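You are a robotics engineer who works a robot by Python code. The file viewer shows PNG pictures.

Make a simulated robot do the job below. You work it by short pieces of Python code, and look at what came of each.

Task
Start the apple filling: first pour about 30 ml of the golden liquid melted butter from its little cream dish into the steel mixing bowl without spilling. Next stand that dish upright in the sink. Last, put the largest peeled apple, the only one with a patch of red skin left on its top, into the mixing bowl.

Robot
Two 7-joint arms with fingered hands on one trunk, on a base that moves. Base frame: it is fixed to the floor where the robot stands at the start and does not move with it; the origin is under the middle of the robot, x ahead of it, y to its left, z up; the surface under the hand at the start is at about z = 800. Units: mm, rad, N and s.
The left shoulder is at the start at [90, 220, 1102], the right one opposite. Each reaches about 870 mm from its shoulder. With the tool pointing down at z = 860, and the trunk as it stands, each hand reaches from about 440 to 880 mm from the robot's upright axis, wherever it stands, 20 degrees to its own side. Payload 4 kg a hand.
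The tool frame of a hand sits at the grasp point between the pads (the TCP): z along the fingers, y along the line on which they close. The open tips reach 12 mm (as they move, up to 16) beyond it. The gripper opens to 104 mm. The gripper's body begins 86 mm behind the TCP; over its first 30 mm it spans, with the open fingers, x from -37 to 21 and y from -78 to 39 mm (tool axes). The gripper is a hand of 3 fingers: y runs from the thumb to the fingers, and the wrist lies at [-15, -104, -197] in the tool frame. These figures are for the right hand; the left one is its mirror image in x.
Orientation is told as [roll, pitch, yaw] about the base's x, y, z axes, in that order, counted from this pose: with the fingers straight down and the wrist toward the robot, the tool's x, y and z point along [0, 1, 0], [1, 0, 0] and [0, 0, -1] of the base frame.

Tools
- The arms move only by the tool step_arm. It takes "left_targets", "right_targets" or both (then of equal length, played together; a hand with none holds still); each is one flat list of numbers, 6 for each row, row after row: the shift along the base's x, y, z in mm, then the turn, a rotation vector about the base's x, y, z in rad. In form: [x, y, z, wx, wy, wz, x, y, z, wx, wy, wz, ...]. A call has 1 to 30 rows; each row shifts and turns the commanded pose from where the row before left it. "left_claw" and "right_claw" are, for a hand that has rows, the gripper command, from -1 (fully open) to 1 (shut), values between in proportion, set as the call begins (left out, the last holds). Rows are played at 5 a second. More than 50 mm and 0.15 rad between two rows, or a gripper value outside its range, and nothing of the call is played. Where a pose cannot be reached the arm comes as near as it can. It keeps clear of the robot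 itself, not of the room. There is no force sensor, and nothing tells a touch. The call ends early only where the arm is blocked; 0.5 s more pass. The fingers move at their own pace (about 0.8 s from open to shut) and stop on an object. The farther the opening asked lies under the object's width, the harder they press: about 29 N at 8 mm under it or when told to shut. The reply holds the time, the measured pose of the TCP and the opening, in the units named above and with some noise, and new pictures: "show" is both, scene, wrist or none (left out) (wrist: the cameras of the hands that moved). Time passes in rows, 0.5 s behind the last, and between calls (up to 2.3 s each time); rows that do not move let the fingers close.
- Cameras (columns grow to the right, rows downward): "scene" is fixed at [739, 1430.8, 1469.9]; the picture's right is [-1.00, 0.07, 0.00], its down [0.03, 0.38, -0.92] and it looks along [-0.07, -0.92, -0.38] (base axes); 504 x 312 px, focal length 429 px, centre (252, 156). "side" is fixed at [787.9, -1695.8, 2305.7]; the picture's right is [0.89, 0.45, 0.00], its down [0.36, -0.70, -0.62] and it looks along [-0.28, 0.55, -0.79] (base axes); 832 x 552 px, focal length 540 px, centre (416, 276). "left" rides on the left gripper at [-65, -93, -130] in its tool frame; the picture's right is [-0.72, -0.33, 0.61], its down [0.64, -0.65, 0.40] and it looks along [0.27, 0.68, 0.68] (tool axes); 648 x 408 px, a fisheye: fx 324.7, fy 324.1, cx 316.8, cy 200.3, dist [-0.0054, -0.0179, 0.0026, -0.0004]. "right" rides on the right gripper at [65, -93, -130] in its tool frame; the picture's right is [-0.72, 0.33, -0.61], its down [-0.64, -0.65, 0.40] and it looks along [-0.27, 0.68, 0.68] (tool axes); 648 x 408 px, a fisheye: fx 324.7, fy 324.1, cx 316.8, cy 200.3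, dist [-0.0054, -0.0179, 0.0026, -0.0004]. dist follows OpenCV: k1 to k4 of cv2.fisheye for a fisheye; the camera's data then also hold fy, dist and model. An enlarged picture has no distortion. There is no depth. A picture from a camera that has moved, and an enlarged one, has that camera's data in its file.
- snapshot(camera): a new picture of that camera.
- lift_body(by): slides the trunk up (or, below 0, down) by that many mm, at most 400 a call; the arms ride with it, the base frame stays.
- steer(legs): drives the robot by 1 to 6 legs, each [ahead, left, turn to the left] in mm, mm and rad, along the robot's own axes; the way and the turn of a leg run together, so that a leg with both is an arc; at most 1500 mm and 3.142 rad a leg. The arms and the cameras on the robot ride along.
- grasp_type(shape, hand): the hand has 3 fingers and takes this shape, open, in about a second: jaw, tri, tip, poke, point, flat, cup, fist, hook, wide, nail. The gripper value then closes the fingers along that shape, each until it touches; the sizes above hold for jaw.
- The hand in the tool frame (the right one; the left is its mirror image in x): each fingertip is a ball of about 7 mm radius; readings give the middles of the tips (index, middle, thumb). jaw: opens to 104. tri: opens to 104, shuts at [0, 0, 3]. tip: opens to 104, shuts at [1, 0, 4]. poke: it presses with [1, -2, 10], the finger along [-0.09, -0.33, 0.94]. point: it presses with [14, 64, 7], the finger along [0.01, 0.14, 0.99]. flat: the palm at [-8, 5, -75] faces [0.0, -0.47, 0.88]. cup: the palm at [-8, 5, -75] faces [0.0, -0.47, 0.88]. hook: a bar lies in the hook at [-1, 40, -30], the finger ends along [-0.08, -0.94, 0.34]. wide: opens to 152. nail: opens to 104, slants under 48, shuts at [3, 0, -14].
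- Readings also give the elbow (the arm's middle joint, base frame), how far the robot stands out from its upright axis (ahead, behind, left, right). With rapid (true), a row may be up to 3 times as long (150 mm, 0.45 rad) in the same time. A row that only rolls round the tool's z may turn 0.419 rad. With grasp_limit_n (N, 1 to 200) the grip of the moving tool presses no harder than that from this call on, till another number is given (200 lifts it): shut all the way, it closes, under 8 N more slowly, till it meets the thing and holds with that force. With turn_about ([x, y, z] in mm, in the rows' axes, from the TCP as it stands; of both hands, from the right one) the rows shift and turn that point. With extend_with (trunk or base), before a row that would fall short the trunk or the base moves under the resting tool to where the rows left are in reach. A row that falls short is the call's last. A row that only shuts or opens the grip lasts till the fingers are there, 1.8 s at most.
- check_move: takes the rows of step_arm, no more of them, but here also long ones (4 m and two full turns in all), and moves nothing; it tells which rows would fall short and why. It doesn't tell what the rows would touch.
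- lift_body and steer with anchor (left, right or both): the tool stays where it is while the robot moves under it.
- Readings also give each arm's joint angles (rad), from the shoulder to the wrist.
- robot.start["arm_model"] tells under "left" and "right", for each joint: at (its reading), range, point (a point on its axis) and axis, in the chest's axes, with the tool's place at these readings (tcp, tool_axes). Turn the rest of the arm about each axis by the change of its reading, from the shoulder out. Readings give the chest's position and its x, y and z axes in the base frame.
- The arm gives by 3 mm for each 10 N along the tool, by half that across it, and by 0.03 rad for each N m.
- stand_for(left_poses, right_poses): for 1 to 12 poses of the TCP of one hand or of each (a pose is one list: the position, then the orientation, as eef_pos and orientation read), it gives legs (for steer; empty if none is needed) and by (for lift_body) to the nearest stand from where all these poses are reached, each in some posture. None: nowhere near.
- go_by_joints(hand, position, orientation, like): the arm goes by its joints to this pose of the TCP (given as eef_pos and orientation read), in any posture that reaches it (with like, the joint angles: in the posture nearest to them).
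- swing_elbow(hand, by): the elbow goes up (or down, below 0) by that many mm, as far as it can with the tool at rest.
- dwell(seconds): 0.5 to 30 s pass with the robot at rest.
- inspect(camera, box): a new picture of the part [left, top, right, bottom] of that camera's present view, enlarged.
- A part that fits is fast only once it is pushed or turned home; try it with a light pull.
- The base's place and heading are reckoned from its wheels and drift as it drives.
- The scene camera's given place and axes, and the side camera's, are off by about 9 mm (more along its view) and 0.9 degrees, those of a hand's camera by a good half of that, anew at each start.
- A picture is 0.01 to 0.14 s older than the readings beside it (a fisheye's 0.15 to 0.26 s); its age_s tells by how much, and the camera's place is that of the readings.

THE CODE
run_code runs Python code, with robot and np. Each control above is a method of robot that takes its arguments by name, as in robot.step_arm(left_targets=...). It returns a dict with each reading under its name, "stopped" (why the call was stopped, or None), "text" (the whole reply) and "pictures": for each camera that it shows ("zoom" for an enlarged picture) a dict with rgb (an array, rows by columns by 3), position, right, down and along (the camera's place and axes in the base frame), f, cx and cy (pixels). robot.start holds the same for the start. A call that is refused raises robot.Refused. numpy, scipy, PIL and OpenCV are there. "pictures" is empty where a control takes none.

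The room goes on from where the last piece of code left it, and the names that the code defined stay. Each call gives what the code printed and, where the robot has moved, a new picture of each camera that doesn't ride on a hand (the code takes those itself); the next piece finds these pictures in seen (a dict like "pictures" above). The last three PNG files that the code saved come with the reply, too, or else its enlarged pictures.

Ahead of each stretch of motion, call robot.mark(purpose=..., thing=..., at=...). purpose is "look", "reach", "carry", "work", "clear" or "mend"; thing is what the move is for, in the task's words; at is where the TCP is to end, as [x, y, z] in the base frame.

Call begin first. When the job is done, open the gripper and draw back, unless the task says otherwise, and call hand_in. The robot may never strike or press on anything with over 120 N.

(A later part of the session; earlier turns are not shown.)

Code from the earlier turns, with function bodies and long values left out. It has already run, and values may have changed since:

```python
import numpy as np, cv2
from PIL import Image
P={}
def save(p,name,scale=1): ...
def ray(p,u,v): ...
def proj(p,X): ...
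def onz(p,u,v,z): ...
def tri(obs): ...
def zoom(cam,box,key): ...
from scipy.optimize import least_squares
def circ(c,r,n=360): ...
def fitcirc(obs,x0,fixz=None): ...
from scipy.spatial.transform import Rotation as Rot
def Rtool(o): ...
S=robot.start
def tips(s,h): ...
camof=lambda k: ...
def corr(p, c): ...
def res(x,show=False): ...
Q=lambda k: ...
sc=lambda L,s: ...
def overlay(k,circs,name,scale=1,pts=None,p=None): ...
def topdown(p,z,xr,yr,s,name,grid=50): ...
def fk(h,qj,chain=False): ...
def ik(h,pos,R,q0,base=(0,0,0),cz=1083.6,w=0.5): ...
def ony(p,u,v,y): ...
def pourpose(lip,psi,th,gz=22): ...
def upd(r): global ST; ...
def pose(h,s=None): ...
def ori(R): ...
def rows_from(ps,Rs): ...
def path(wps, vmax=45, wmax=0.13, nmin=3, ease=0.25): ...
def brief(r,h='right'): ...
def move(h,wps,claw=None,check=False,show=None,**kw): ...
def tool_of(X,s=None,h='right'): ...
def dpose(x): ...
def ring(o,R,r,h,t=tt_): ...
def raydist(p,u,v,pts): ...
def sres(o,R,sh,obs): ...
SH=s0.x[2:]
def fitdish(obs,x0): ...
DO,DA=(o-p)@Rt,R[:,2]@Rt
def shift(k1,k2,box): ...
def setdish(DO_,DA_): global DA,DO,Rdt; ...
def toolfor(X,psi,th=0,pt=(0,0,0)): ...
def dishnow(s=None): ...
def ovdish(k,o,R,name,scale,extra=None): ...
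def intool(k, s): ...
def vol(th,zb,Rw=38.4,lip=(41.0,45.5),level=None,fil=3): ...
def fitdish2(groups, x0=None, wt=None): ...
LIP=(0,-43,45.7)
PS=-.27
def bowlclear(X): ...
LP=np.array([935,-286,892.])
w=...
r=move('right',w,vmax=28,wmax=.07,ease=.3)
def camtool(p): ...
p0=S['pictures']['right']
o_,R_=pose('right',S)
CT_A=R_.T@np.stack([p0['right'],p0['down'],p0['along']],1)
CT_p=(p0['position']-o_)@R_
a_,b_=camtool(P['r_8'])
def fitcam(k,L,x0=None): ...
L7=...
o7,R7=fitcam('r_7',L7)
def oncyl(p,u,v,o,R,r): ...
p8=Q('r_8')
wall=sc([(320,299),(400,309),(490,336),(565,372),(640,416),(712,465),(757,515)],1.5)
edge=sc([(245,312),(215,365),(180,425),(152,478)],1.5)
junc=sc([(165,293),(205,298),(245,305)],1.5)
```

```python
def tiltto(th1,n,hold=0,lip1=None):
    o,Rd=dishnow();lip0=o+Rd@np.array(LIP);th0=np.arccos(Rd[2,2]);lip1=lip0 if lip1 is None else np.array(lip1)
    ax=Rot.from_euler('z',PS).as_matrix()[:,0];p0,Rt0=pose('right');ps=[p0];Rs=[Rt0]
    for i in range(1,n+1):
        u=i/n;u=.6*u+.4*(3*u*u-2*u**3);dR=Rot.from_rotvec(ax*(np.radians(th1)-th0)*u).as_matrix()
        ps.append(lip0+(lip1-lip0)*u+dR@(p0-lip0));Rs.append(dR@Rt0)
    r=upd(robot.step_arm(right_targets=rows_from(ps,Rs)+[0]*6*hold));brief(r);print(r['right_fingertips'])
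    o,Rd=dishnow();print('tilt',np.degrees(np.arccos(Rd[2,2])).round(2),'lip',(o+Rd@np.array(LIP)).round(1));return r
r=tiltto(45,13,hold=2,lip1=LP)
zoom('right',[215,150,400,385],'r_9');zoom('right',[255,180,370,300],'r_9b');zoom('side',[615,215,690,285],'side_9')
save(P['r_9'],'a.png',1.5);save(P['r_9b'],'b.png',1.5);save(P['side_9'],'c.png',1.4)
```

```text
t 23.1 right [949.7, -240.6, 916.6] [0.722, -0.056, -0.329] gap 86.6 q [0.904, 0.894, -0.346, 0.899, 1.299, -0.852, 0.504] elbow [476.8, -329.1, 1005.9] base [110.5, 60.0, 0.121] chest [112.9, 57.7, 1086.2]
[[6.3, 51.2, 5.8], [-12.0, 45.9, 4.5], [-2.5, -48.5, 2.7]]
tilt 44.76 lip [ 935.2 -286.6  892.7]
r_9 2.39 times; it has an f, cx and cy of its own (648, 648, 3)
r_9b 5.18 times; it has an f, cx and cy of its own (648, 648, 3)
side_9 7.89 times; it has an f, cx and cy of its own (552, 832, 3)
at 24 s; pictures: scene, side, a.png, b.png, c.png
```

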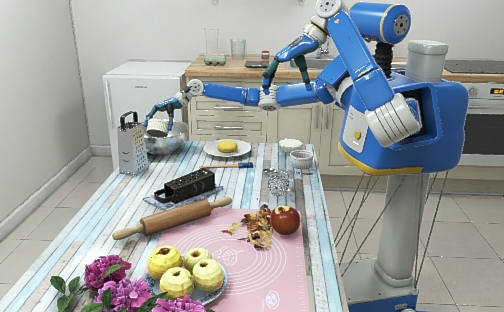

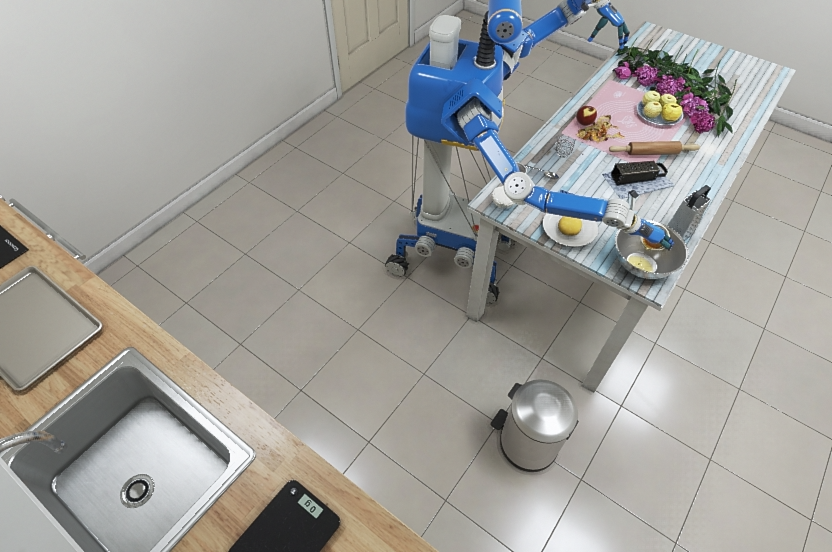

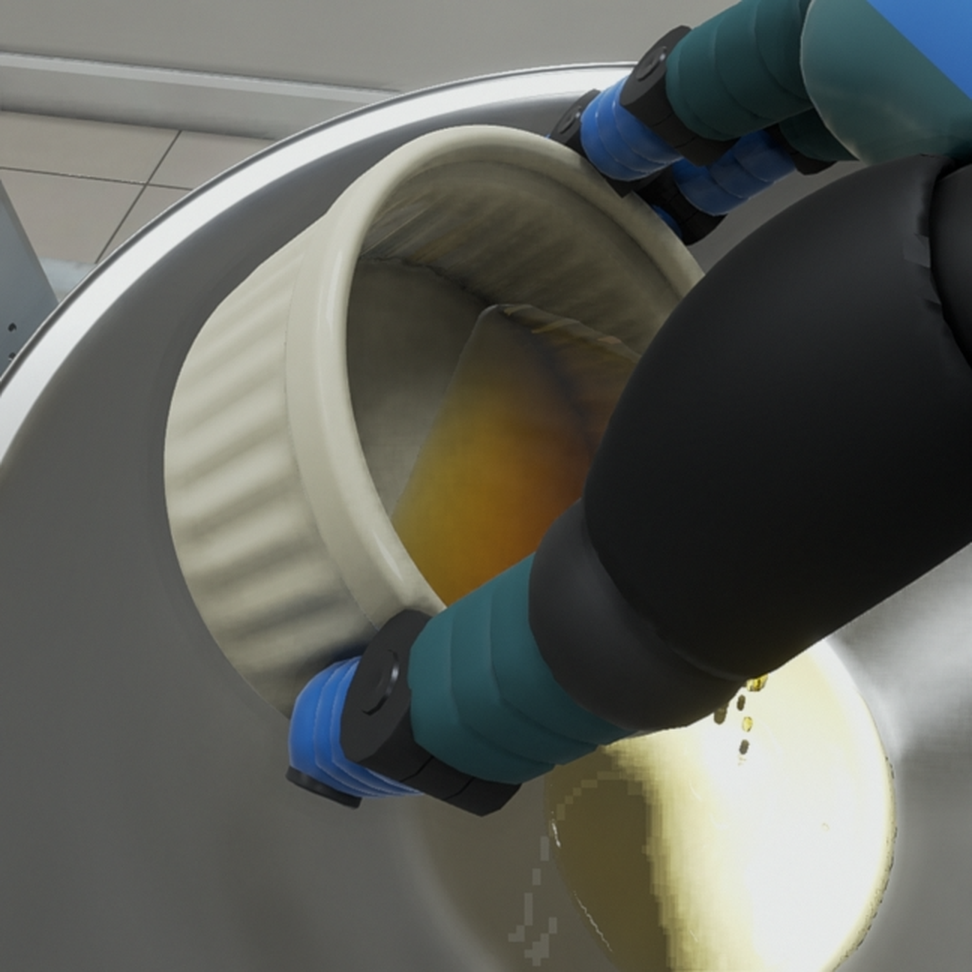

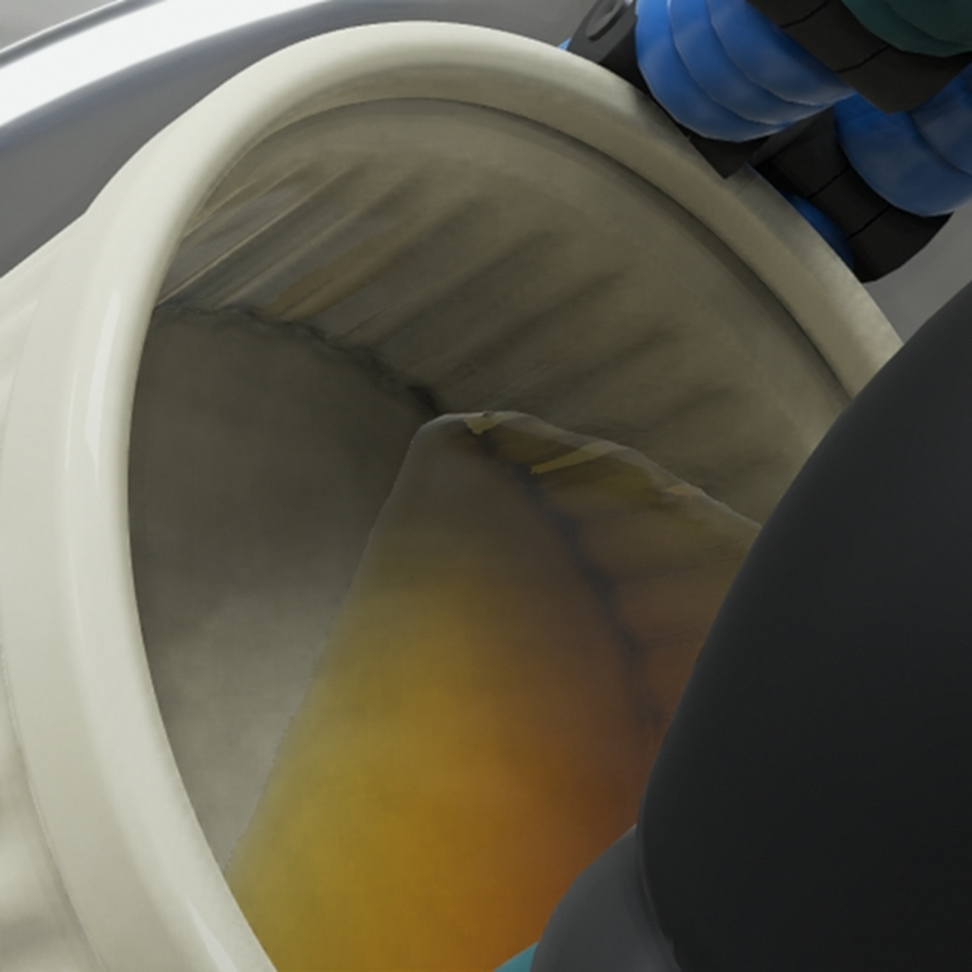

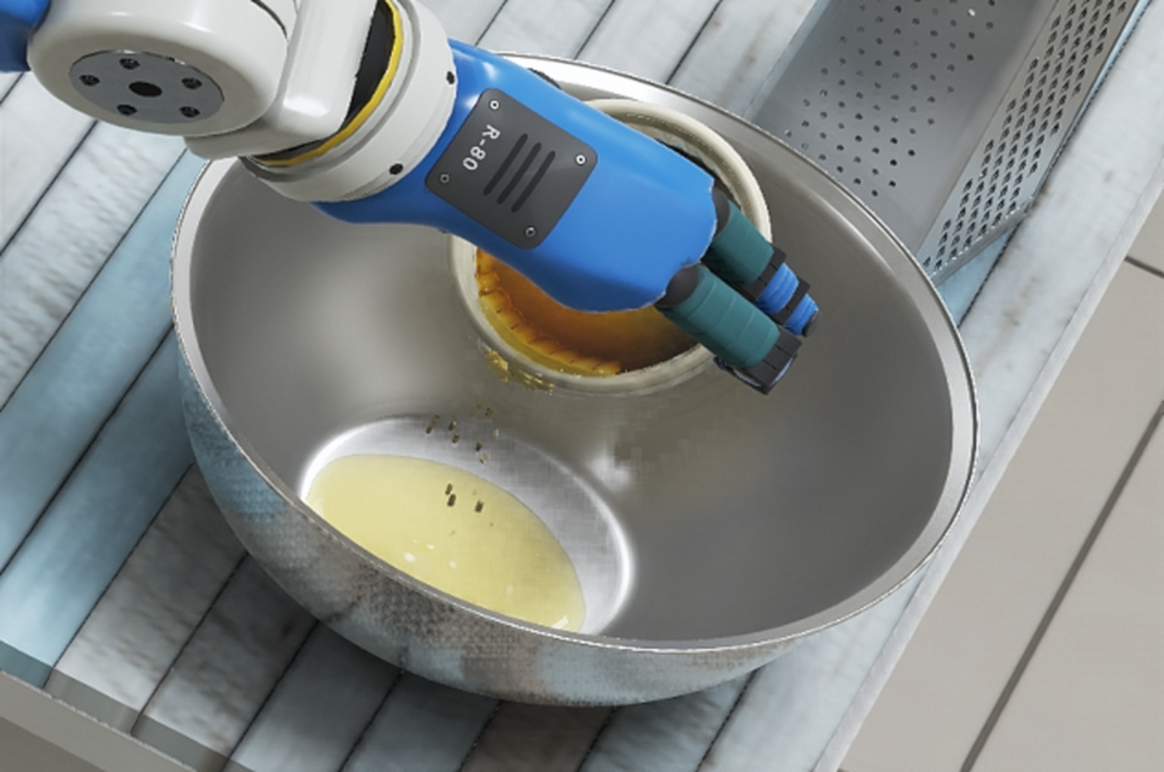

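```python
L9=[('top',sc([(478,125),(410,141),(352,184),(550,140),(650,210),(702,275),(346,340),(361,237),(352,410),(386,510),(440,600)],1.5)),('bot',sc([(163,470),(171,400),(198,330),(183,580),(226,660),(283,716)],1.5)),('band',sc([(287,380),(300,480),(332,565),(368,622)],1.5))]
o9,R9=fitcam('r_9',L9)
p9=Q('r_9b')
def measure(p,o,R,wall,edge,junc=None,rws=(38,38.6,39.2)):
    th=np.arccos(R[2,2])
    for rw in rws:
        W=np.array([oncyl(p,u,v,o,R,rw) for u,v in wall]);lev=(W@R.T)[:,2]
        zl=o[2]+np.mean(lev);E=np.array([(onz(p,u,v,zl)-o)@R for u,v in edge])
        print(rw,'lev',lev.round(1),'edge z',E[:,2].round(1),'y',E[:,1].round(1),'junc',None if junc is None else np.array([oncyl(p,u,v,o,R,rw)[2] for u,v in junc]).round(1))
        print('   V by wall',[(zb,vol(th,zb,Rw=rw,level=np.mean(lev)/np.cos(th),fil=.5).round(1)) for zb in (6.5,7.5,8.5)],'lip level',(R@np.array([0,-42,45.5]))[2].round(1))
        out=[]
        for zb in (6.5,7.5,8.5):
            Ez=[]
            for u,v in edge:
                d=ray(p,u,v)@R;c=(p['position']-o)@R;Ez.append((R@(c+d*(zb-c[2])/d[2]))[2])
            out.append((zb,np.round(np.mean(Ez),1),vol(th,zb,Rw=rw,level=np.mean(Ez)/np.cos(th),fil=.5).round(1)))
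        print('   V by edge',[tuple(float(x) for x in t) for t in out])
measure(p9,o9,R9,sc([(500,411),(560,428),(625,448),(700,490),(757,524)],1.5),sc([(410,445),(370,540),(330,640),(285,745),(232,868)],1.5),sc([(165,310),(240,313),(310,331),(375,361),(430,400)],1.5))
measure(p8,o7,R7,wall,edge,junc)
zoom('right',[255,180,370,300],'r_10');save(P['r_10'],'a.png',1.5)
zoom('side',[620,235,670,280],'side_10');save(P['side_10'],'b.png',1.2)
```

```text
d [ 0.9 -0.9  2. ] [-1.42  0.18] rms 0.24 tilt 43.26
38 lev [8.  7.9 8.1 7.2 6.9] edge z [8.4 8.3 8.4 8.3 8.2] y [2.6 2.5 2.3 2.3 2.3] junc [7.8 8.2 8.4 8.6 8.5]
   V by wall [(6.5, np.float64(45.0)), (7.5, np.float64(42.4)), (8.5, np.float64(40.0))] lip level 4.3
   V by edge [(6.5, 5.7, 38.0), (7.5, 6.7, 39.3), (8.5, 7.8, 40.7)]
38.6 lev [7.4 7.3 7.5 6.6 6.4] edge z [7.8 7.8 7.8 7.8 7.7] y [2.3 2.2 2.  2.  2. ] junc [6.3 7.1 7.6 7.9 7.8]
   V by wall [(6.5, np.float64(44.5)), (7.5, np.float64(42.0)), (8.5, np.float64(39.5))] lip level 4.3
   V by edge [(6.5, 5.7, 39.7), (7.5, 6.7, 41.0), (8.5, 7.8, 42.3)]
39.2 lev [6.7 6.7 6.9 6.  5.8] edge z [7.3 7.2 7.3 7.2 7.1] y [2.  1.9 1.8 1.7 1.7] junc [5.  6.1 6.8 7.2 7.2]
   V by wall [(6.5, np.float64(44.1)), (7.5, np.float64(41.5)), (8.5, np.float64(39.1))] lip level 4.3
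   V by edge [(6.5, 5.7, 41.3), (7.5, 6.7, 42.7), (8.5, 7.8, 44.0)]
38 lev [18.7 19.1 18.8 18.1 17.8 17.9 17.1] edge z [9.6 9.5 9.4 9.4] y [20.9 21.  21.2 21.2] junc [9.2 8.4 8.3]
   V by wall [(6.5, np.float64(65.5)), (7.5, np.float64(61.5)), (8.5, np.float64(57.5))] lip level 20.3
   V by edge [(6.5, 15.0, 51.2), (7.5, 16.1, 52.0), (8.5, 17.2, 53.0)]
38.6 lev [17.8 18.3 18.1 17.5 17.2 17.3 16.5] edge z [9.  8.9 8.7 8.7] y [20.7 20.8 21.  21. ] junc [7.7 7.2 7.3]
   V by wall [(6.5, np.float64(64.5)), (7.5, np.float64(60.4)), (8.5, np.float64(56.5))] lip level 20.3
   V by edge [(6.5, 15.0, 53.0), (7.5, 16.1, 53.9), (8.5, 17.2, 54.8)]
39.2 lev [16.9 17.5 17.4 16.9 16.6 16.8 16. ] edge z [8.4 8.3 8.1 8.1] y [20.4 20.5 20.7 20.7] junc [6.3 6.1 6.4]
   V by wall [(6.5, np.float64(63.4)), (7.5, np.float64(59.3)), (8.5, np.float64(55.3))] lip level 20.3
   V by edge [(6.5, 15.0, 54.9), (7.5, 16.1, 55.8), (8.5, 17.2, 56.7)]
r_10 5.18 times; it has an f, cx and cy of its own (648, 648, 3)
side_10 12.27 times; it has an f, cx and cy of its own (552, 832, 3)
at 28 s; pictures: a.png, b.png
```

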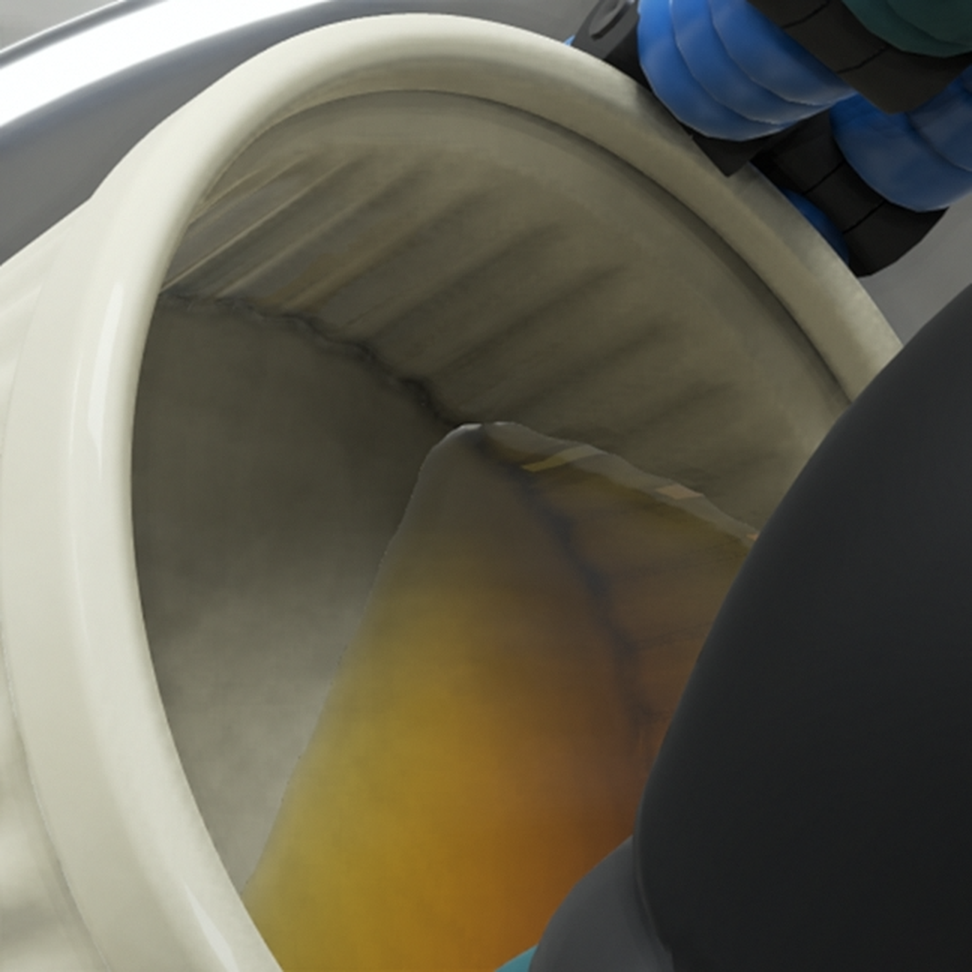

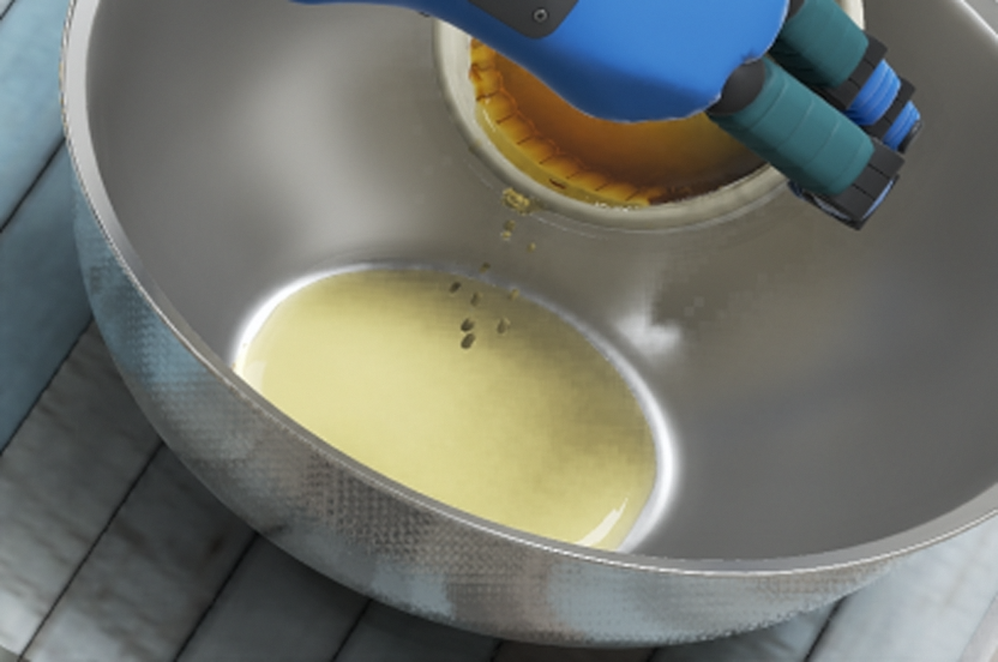

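```python
pt,Rt=camtool(P['r_7']);DO7=(o7-pt)@Rt;DR7=Rt.T@R7
def dishpic(k):
    pt,Rt=camtool(P[k]);return pt+Rt@DO7,Rt@DR7
o10,R10=dishpic('r_10');print('tilt',np.degrees(np.arccos(R10[2,2])))
measure(Q('r_10'),o10,R10,sc([(505,422),(560,440),(625,458),(700,494),(755,533)],1.5),sc([(425,460),(385,553),(343,655),(297,765),(246,888)],1.5),sc([(165,294),(240,302),(310,322),(372,358),(440,408)],1.5),rws=(38.6,))
zoom('right',[255,180,370,300],'r_11');save(P['r_11'],'a.png',1.5)
zoom('side',[620,235,670,280],'side_11');save(P['side_11'],'b.png',1.2)
```

```text
tilt 44.671816777822826
38.6 lev [5.6 5.4 6.  5.8 5.2] edge z [8.6 8.5 8.5 8.4 8.4] y [-0.4 -0.4 -0.5 -0.5 -0.6] junc [7.2 7.4 7.9 7.7 8. ]
   V by wall [(6.5, np.float64(41.9)), (7.5, np.float64(39.5)), (8.5, np.float64(37.2))] lip level 2.8
   V by edge [(6.5, 3.5, 34.6), (7.5, 4.6, 35.9), (8.5, 5.6, 37.3)]
r_11 5.18 times; it has an f, cx and cy of its own (648, 648, 3)
side_11 12.27 times; it has an f, cx and cy of its own (552, 832, 3)
at 30 s; pictures: a.png, b.png
```

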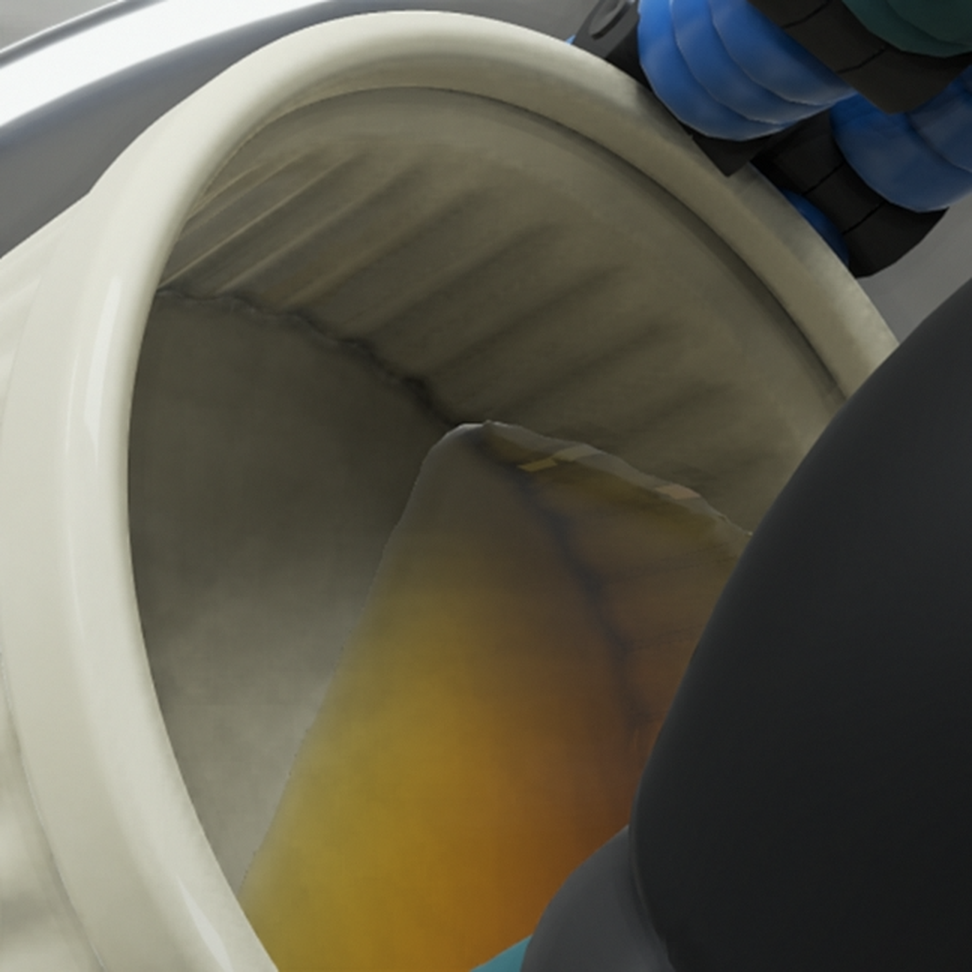

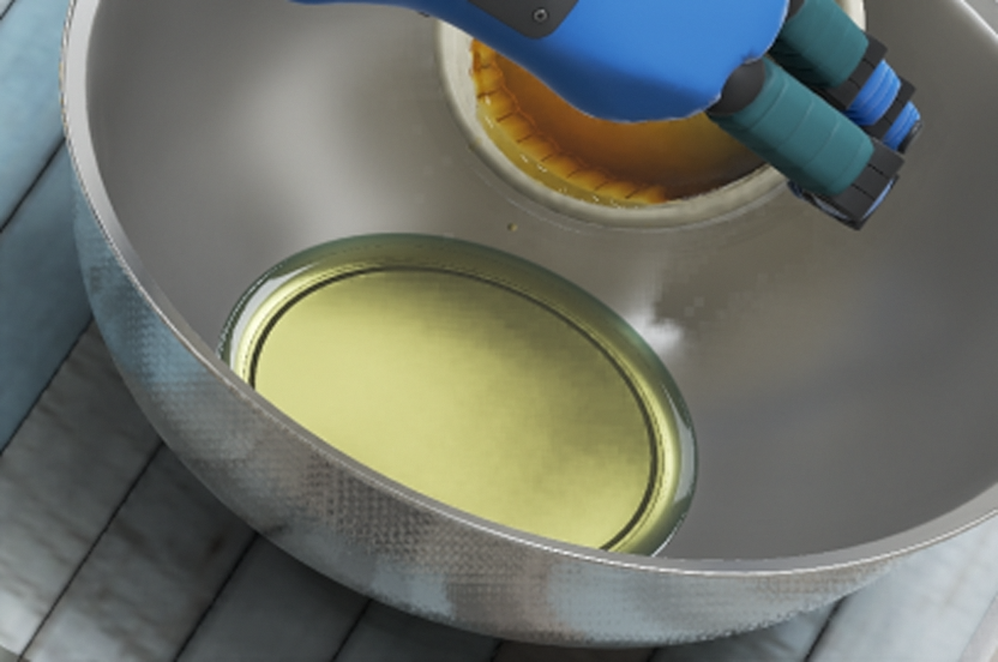

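```python
for t in (44.67,48,50,51,52,54):
    th=np.radians(t);lev=45.5*np.cos(th)-42*np.sin(th)+2.6
    print(t,[vol(th,zb,Rw=38.6,level=lev/np.cos(th),fil=.5).round(1) for zb in (7.5,8.5)])
r=tiltto(51.2,5,hold=8)
zoom('right',[215,150,400,385],'r_12');zoom('right',[255,180,370,300],'r_12b');zoom('side',[620,235,670,280],'side_12')
save(P['r_12'],'a.png',1.5);save(P['r_12b'],'b.png',1.5);save(P['side_12'],'c.png',1.2)
```

```text
44.67 [np.float64(38.9), np.float64(36.6)]
48 [np.float64(32.8), np.float64(30.9)]
50 [np.float64(29.6), np.float64(27.8)]
51 [np.float64(28.1), np.float64(26.4)]
52 [np.float64(26.6), np.float64(25.0)]
54 [np.float64(23.9), np.float64(22.4)]
t 32.6 right [947.5, -243.9, 923.1] [0.838, -0.05, -0.334] gap 86.0 q [0.873, 0.88, -0.272, 0.88, 1.393, -0.834, 0.45] elbow [469.9, -330.5, 997.4] base [110.5, 60.0, 0.121] chest [112.9, 57.6, 1086.2]
[[6.6, 52.0, 5.0], [-10.8, 46.5, 5.5], [-0.2, -49.5, 3.6]]
tilt 51.4 lip [ 933.9 -286.9  893.8]
r_12 2.39 times; it has an f, cx and cy of its own (648, 648, 3)
r_12b 5.18 times; it has an f, cx and cy of its own (648, 648, 3)
side_12 12.27 times; it has an f, cx and cy of its own (552, 832, 3)
at 34 s; pictures: scene, side, a.png, b.png, c.png
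```

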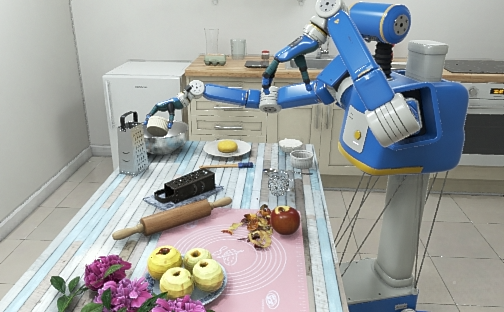

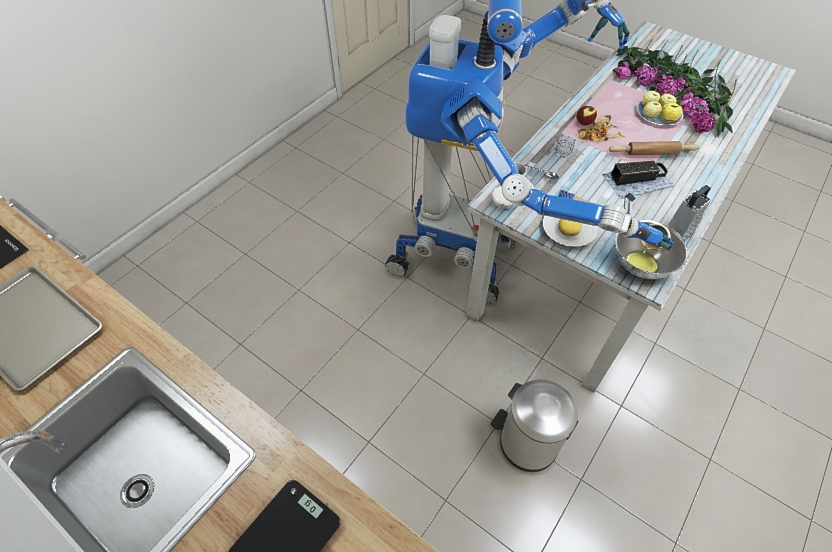

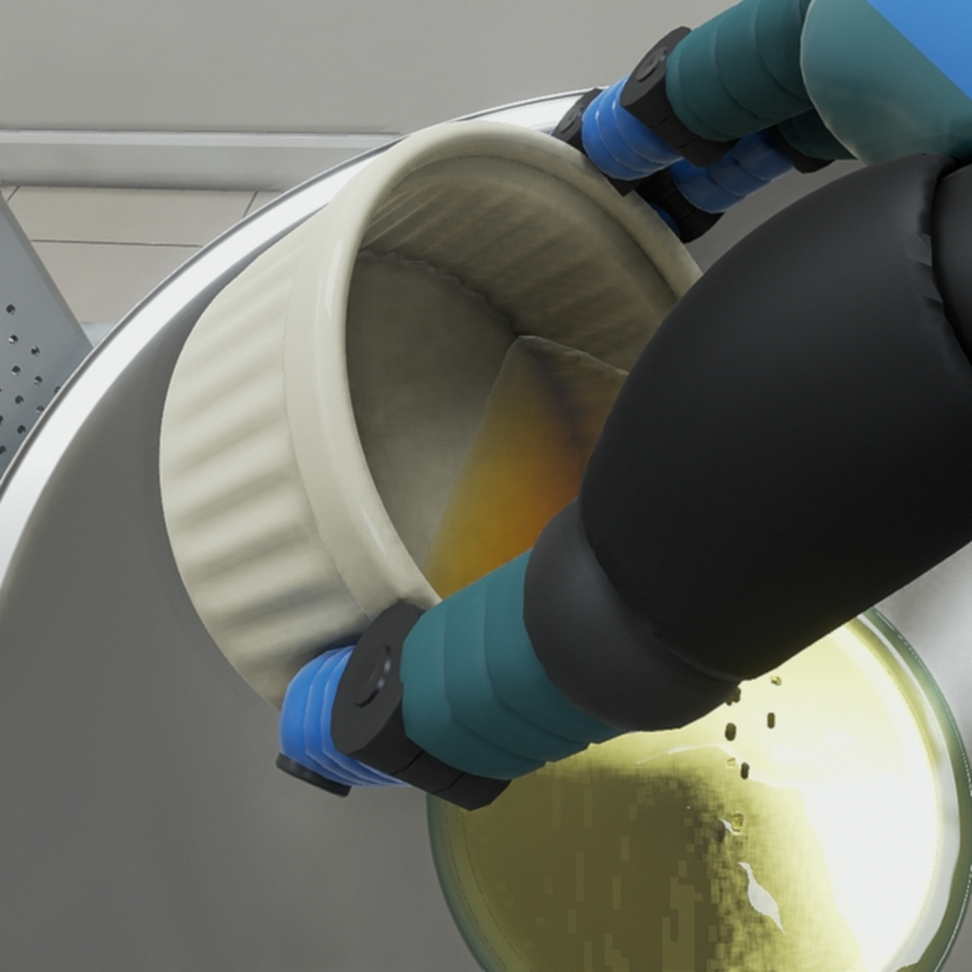

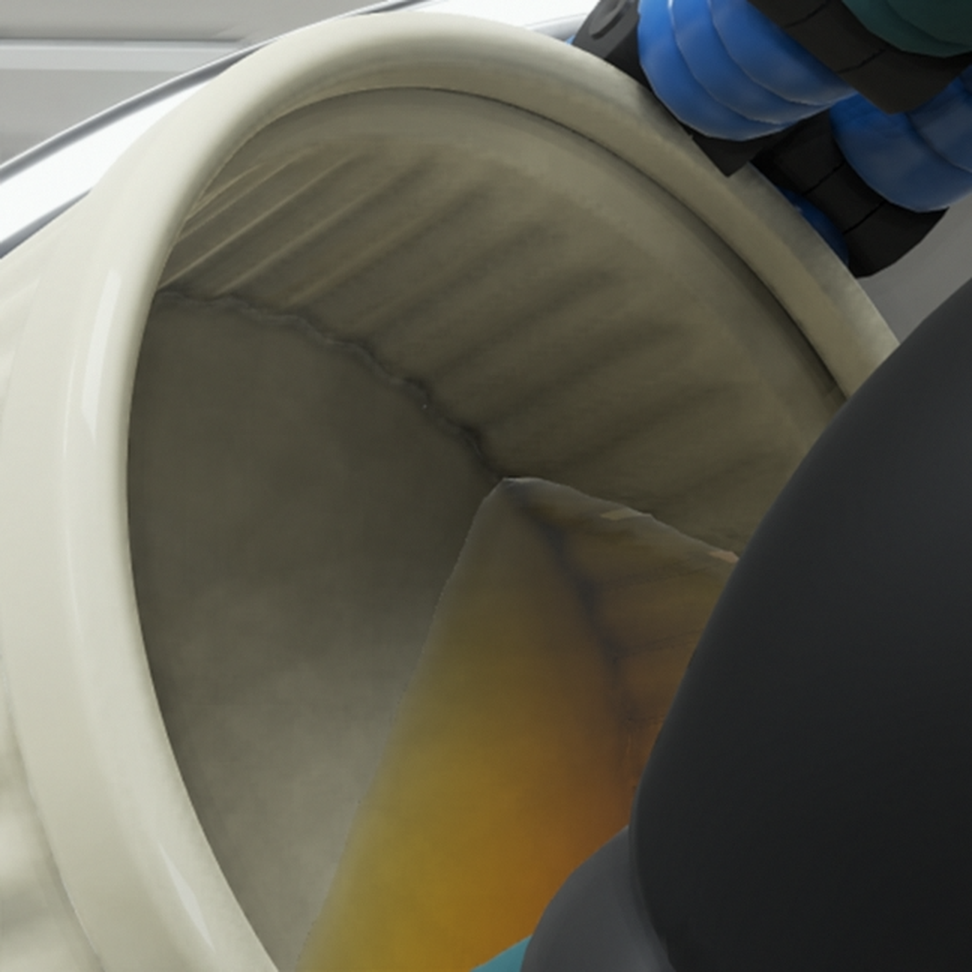

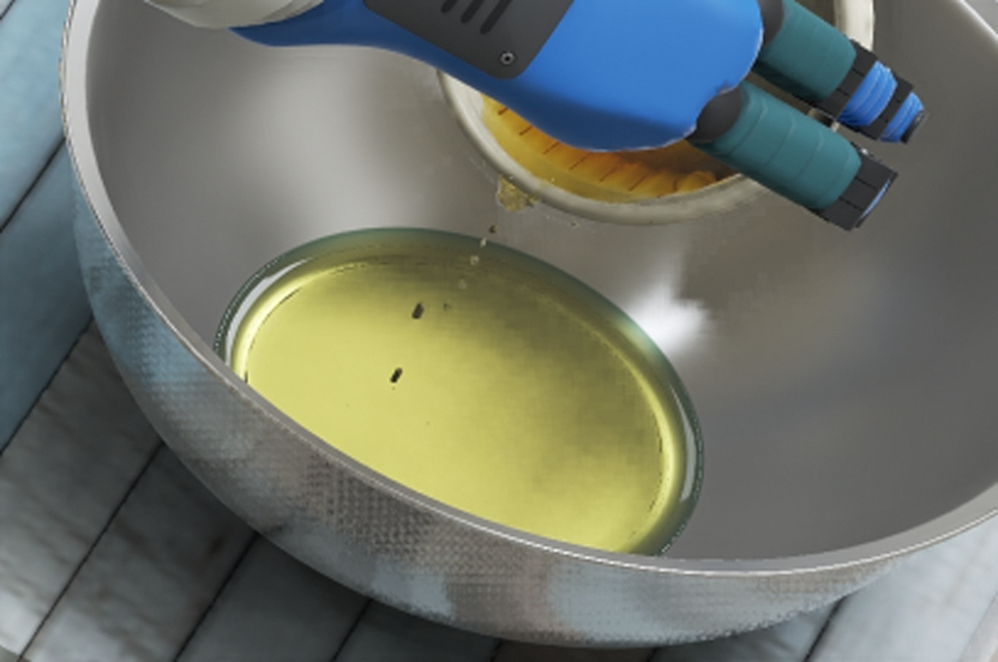

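```python
o12,R12=dishpic('r_12b');print('tilt',np.degrees(np.arccos(R12[2,2])))
measure(Q('r_12b'),o12,R12,sc([(545,480),(590,496),(650,514),(700,541),(737,554)],1.5),sc([(480,508),(438,605),(395,720),(350,838),(302,958)],1.5),sc([(165,290),(240,301),(310,321),(372,357),(440,412),(490,465)],1.5),rws=(38.6,))
zoom('right',[255,180,370,300],'r_13');save(P['r_13'],'a.png',1.5)
zoom('side',[620,235,670,280],'side_13');save(P['side_13'],'b.png',1.2)
```

```text
tilt 51.38814449599531
38.6 lev [-1.2 -1.5 -1.1 -1.6 -1.2] edge z [7.8 7.5 7.5 7.5 7.4] y [-7.7 -7.5 -7.6 -7.7 -7.7] junc [8.1 7.6 8.1 7.8 7.6 7.6]
   V by wall [(6.5, np.float64(30.7)), (7.5, np.float64(29.0)), (8.5, np.float64(27.2))] lip level -4.4
   V by edge [(6.5, -2.5, 27.4), (7.5, -1.4, 28.8), (8.5, -0.3, 30.3)]
r_13 5.18 times; it has an f, cx and cy of its own (648, 648, 3)
side_13 12.27 times; it has an f, cx and cy of its own (552, 832, 3)
at 37 s; pictures: a.png, b.png
```

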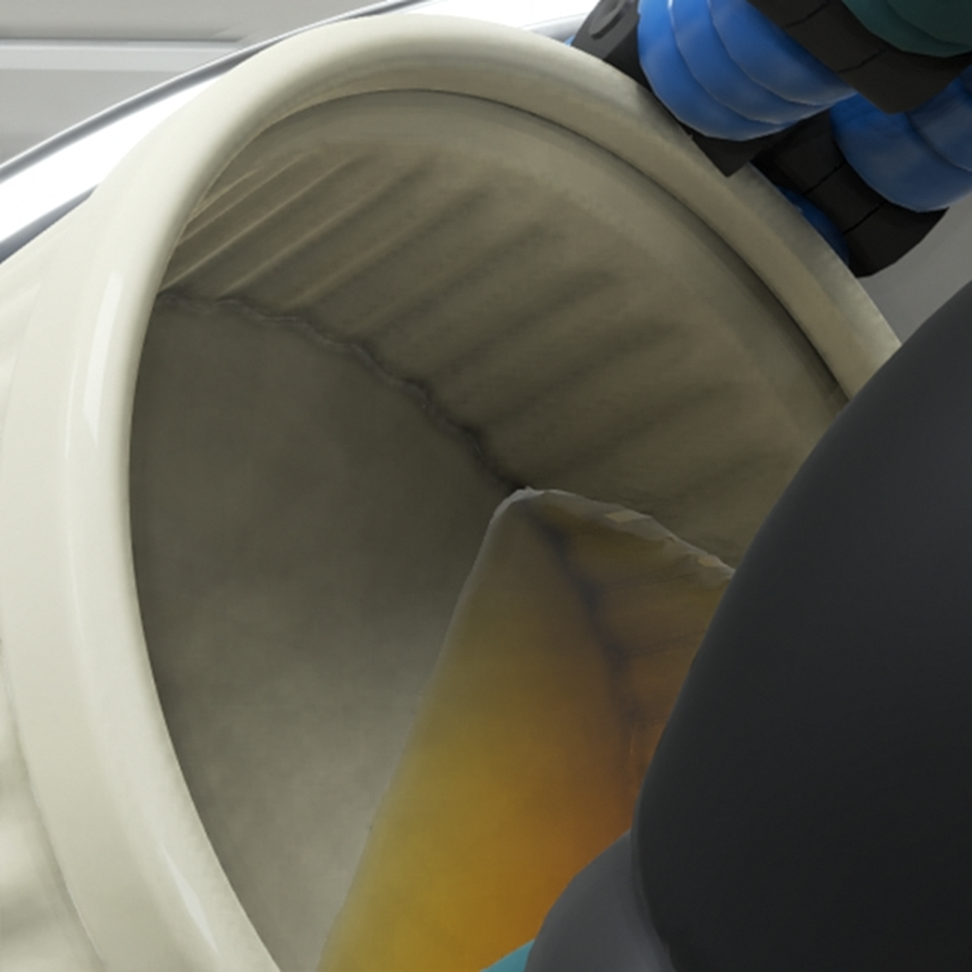

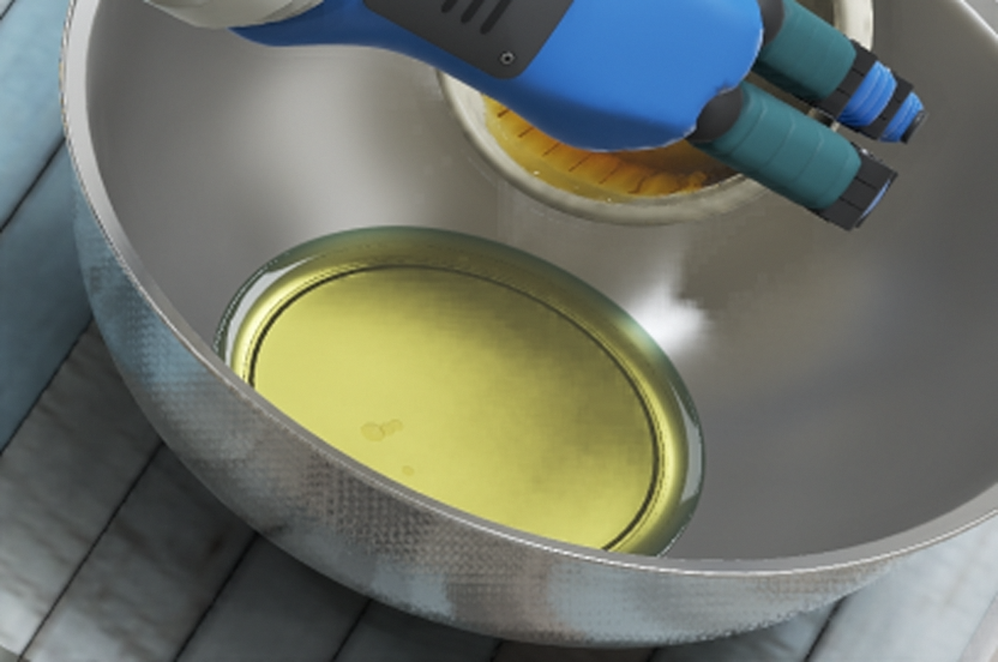

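```python
w=[toolfor(LP+[0,0,14],PS,np.radians(30),LIP),toolfor([920,-262,925],PS,0)]
r=move('right',w,vmax=28,wmax=.09,ease=.3)
r=upd(robot.dwell(seconds=1.0))
zoom('right',[215,150,400,385],'r_14');zoom('right',[255,180,370,300],'r_14b');zoom('side',[615,205,690,285],'side_14')
save(P['r_14'],'a.png',1.5);save(P['r_14b'],'b.png',1.5);save(P['side_14'],'c.png',1.4)
```

```text
t 40.0 right [924.7, -253.5, 953.2] [-0.063, -0.086, -0.27] gap 86.7 q [1.185, 0.951, -0.744, 1.044, 0.81, -1.255, 0.644] elbow [502.7, -312.5, 1072.2] base [110.5, 60.0, 0.121] chest [113.4, 57.8, 1084.4]
r_14 2.39 times; it has an f, cx and cy of its own (648, 648, 3)
r_14b 5.18 times; it has an f, cx and cy of its own (648, 648, 3)
side_14 6.90 times; it has an f, cx and cy of its own (552, 832, 3)
at 41 s; pictures: scene, side, a.png, b.png, c.png
```

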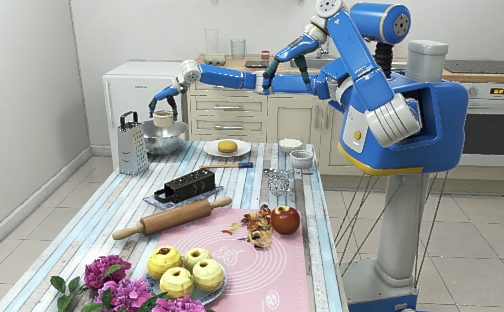

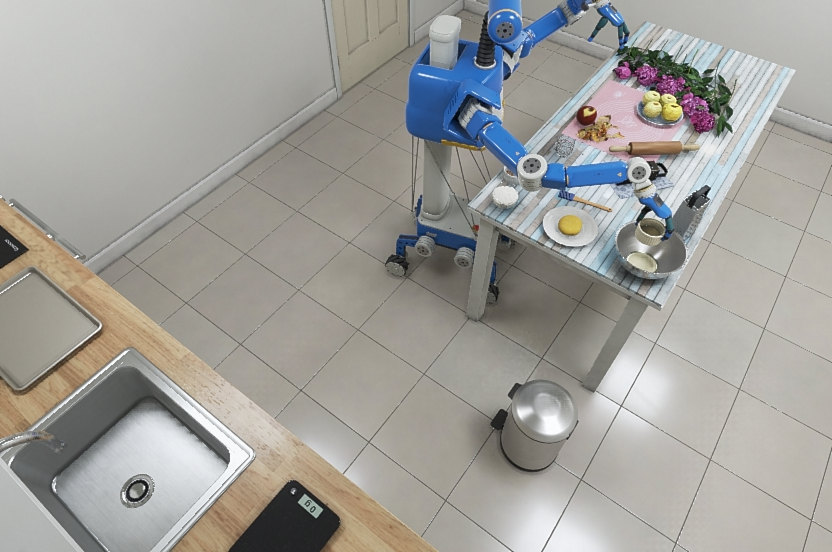

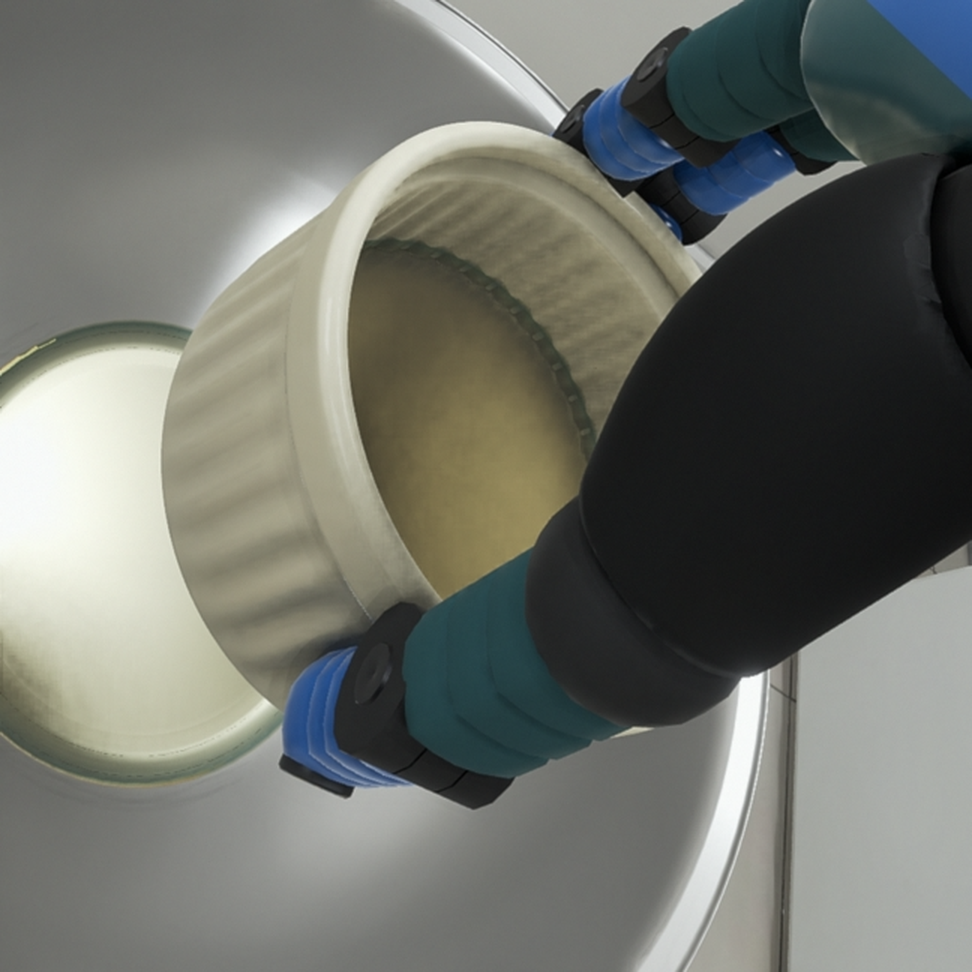

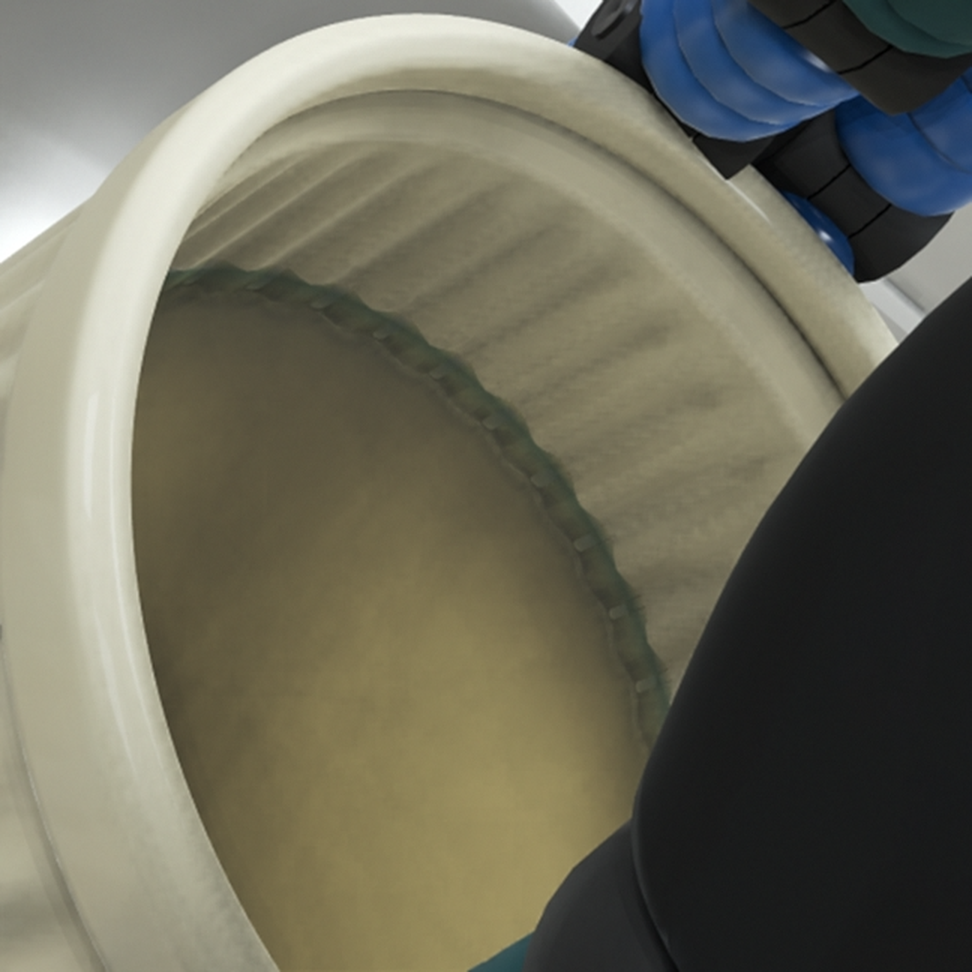

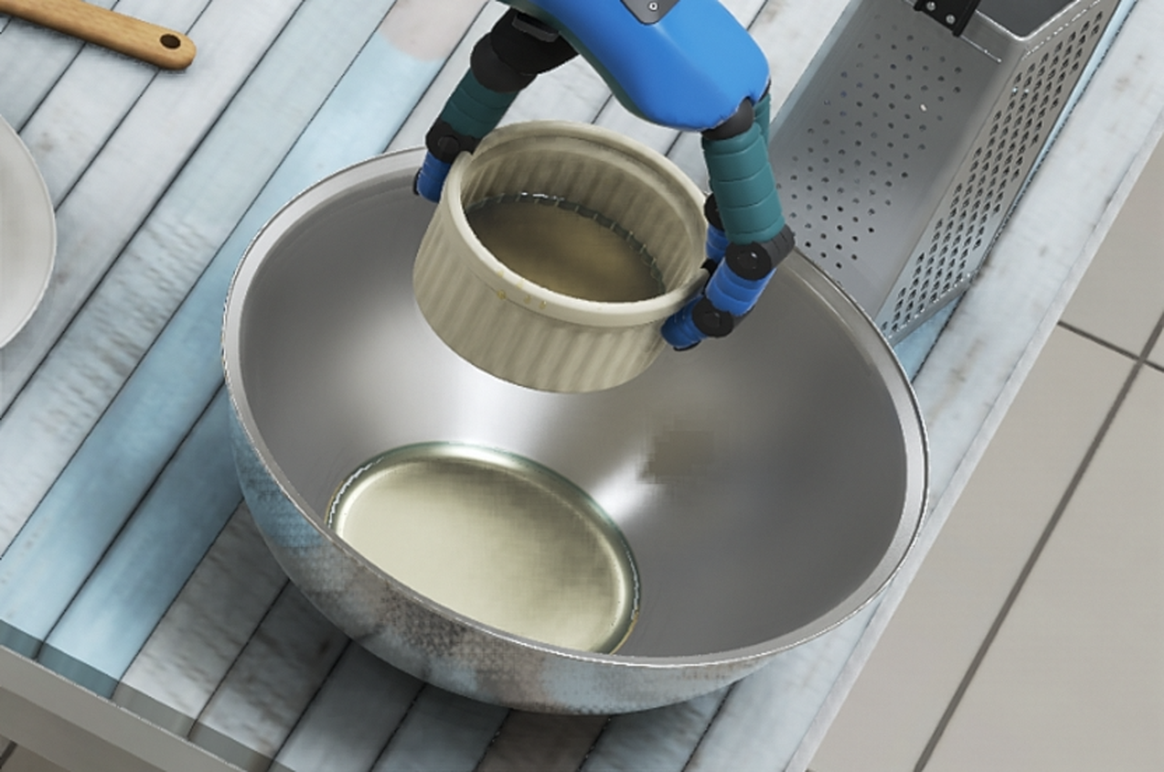

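```python
def level(k,pts,rw=38.6):
    o,R=dishpic(k);W=np.array([oncyl(Q(k),u,v,o,R,rw) for u,v in pts]);lev=(W@R.T)[:,2]/R[2,2];print(k,'tilt',np.degrees(np.arccos(R[2,2])).round(2),lev.round(1),lev.mean().round(2));return lev.mean()
l0=level('r_g6',sc([(440,226),(480,244),(520,272),(560,311),(590,356),(612,400)],1.5))
l1=level('r_14b',sc([(290,271),(350,293),(410,323),(460,361),(512,410),(560,466),(600,525),(637,600),(660,668)],1.5))
print('poured ml',(l0-l1)*np.pi*38.6**2/1000)
Image.fromarray(np.concatenate([P['r_g6']['rgb'][100:330,220:450],P['r_14']['rgb'][100:330,220:450]],1).astype(np.uint8)).resize((1380,690),Image.LANCZOS).save('a.png')
zoom('scene',[240,35,340,100],'scene_sk');save(P['scene_sk'],'b.png',2.2)
zoom('side',[0,330,270,552],'side_sk');save(P['side_sk'],'c.png',1.4)
```

```text
r_g6 tilt 0.18 [20.2 19.3 19.  19.2 19.1 19.3] 19.36
code37:3: RuntimeWarning: invalid value encountered in arccos
  o,R=dishpic(k);W=np.array([oncyl(Q(k),u,v,o,R,rw) for u,v in pts]);lev=(W@R.T)[:,2]/R[2,2];print(k,'tilt',np.degrees(np.arccos(R[2,2])).round(2),lev.round(1),lev.mean().round(2));return lev.mean()
r_14b tilt nan [14.2 14.  14.2 14.  14.  14.1 14.1 14.  13.6] 14.01
poured ml 25.030834801988714
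scene_sk 4.80 times; it has an f, cx and cy of its own (312, 504, 3)
side_sk 2.49 times; it has an f, cx and cy of its own (552, 832, 3)
at 41 s; pictures: a.png, b.png, c.png
```

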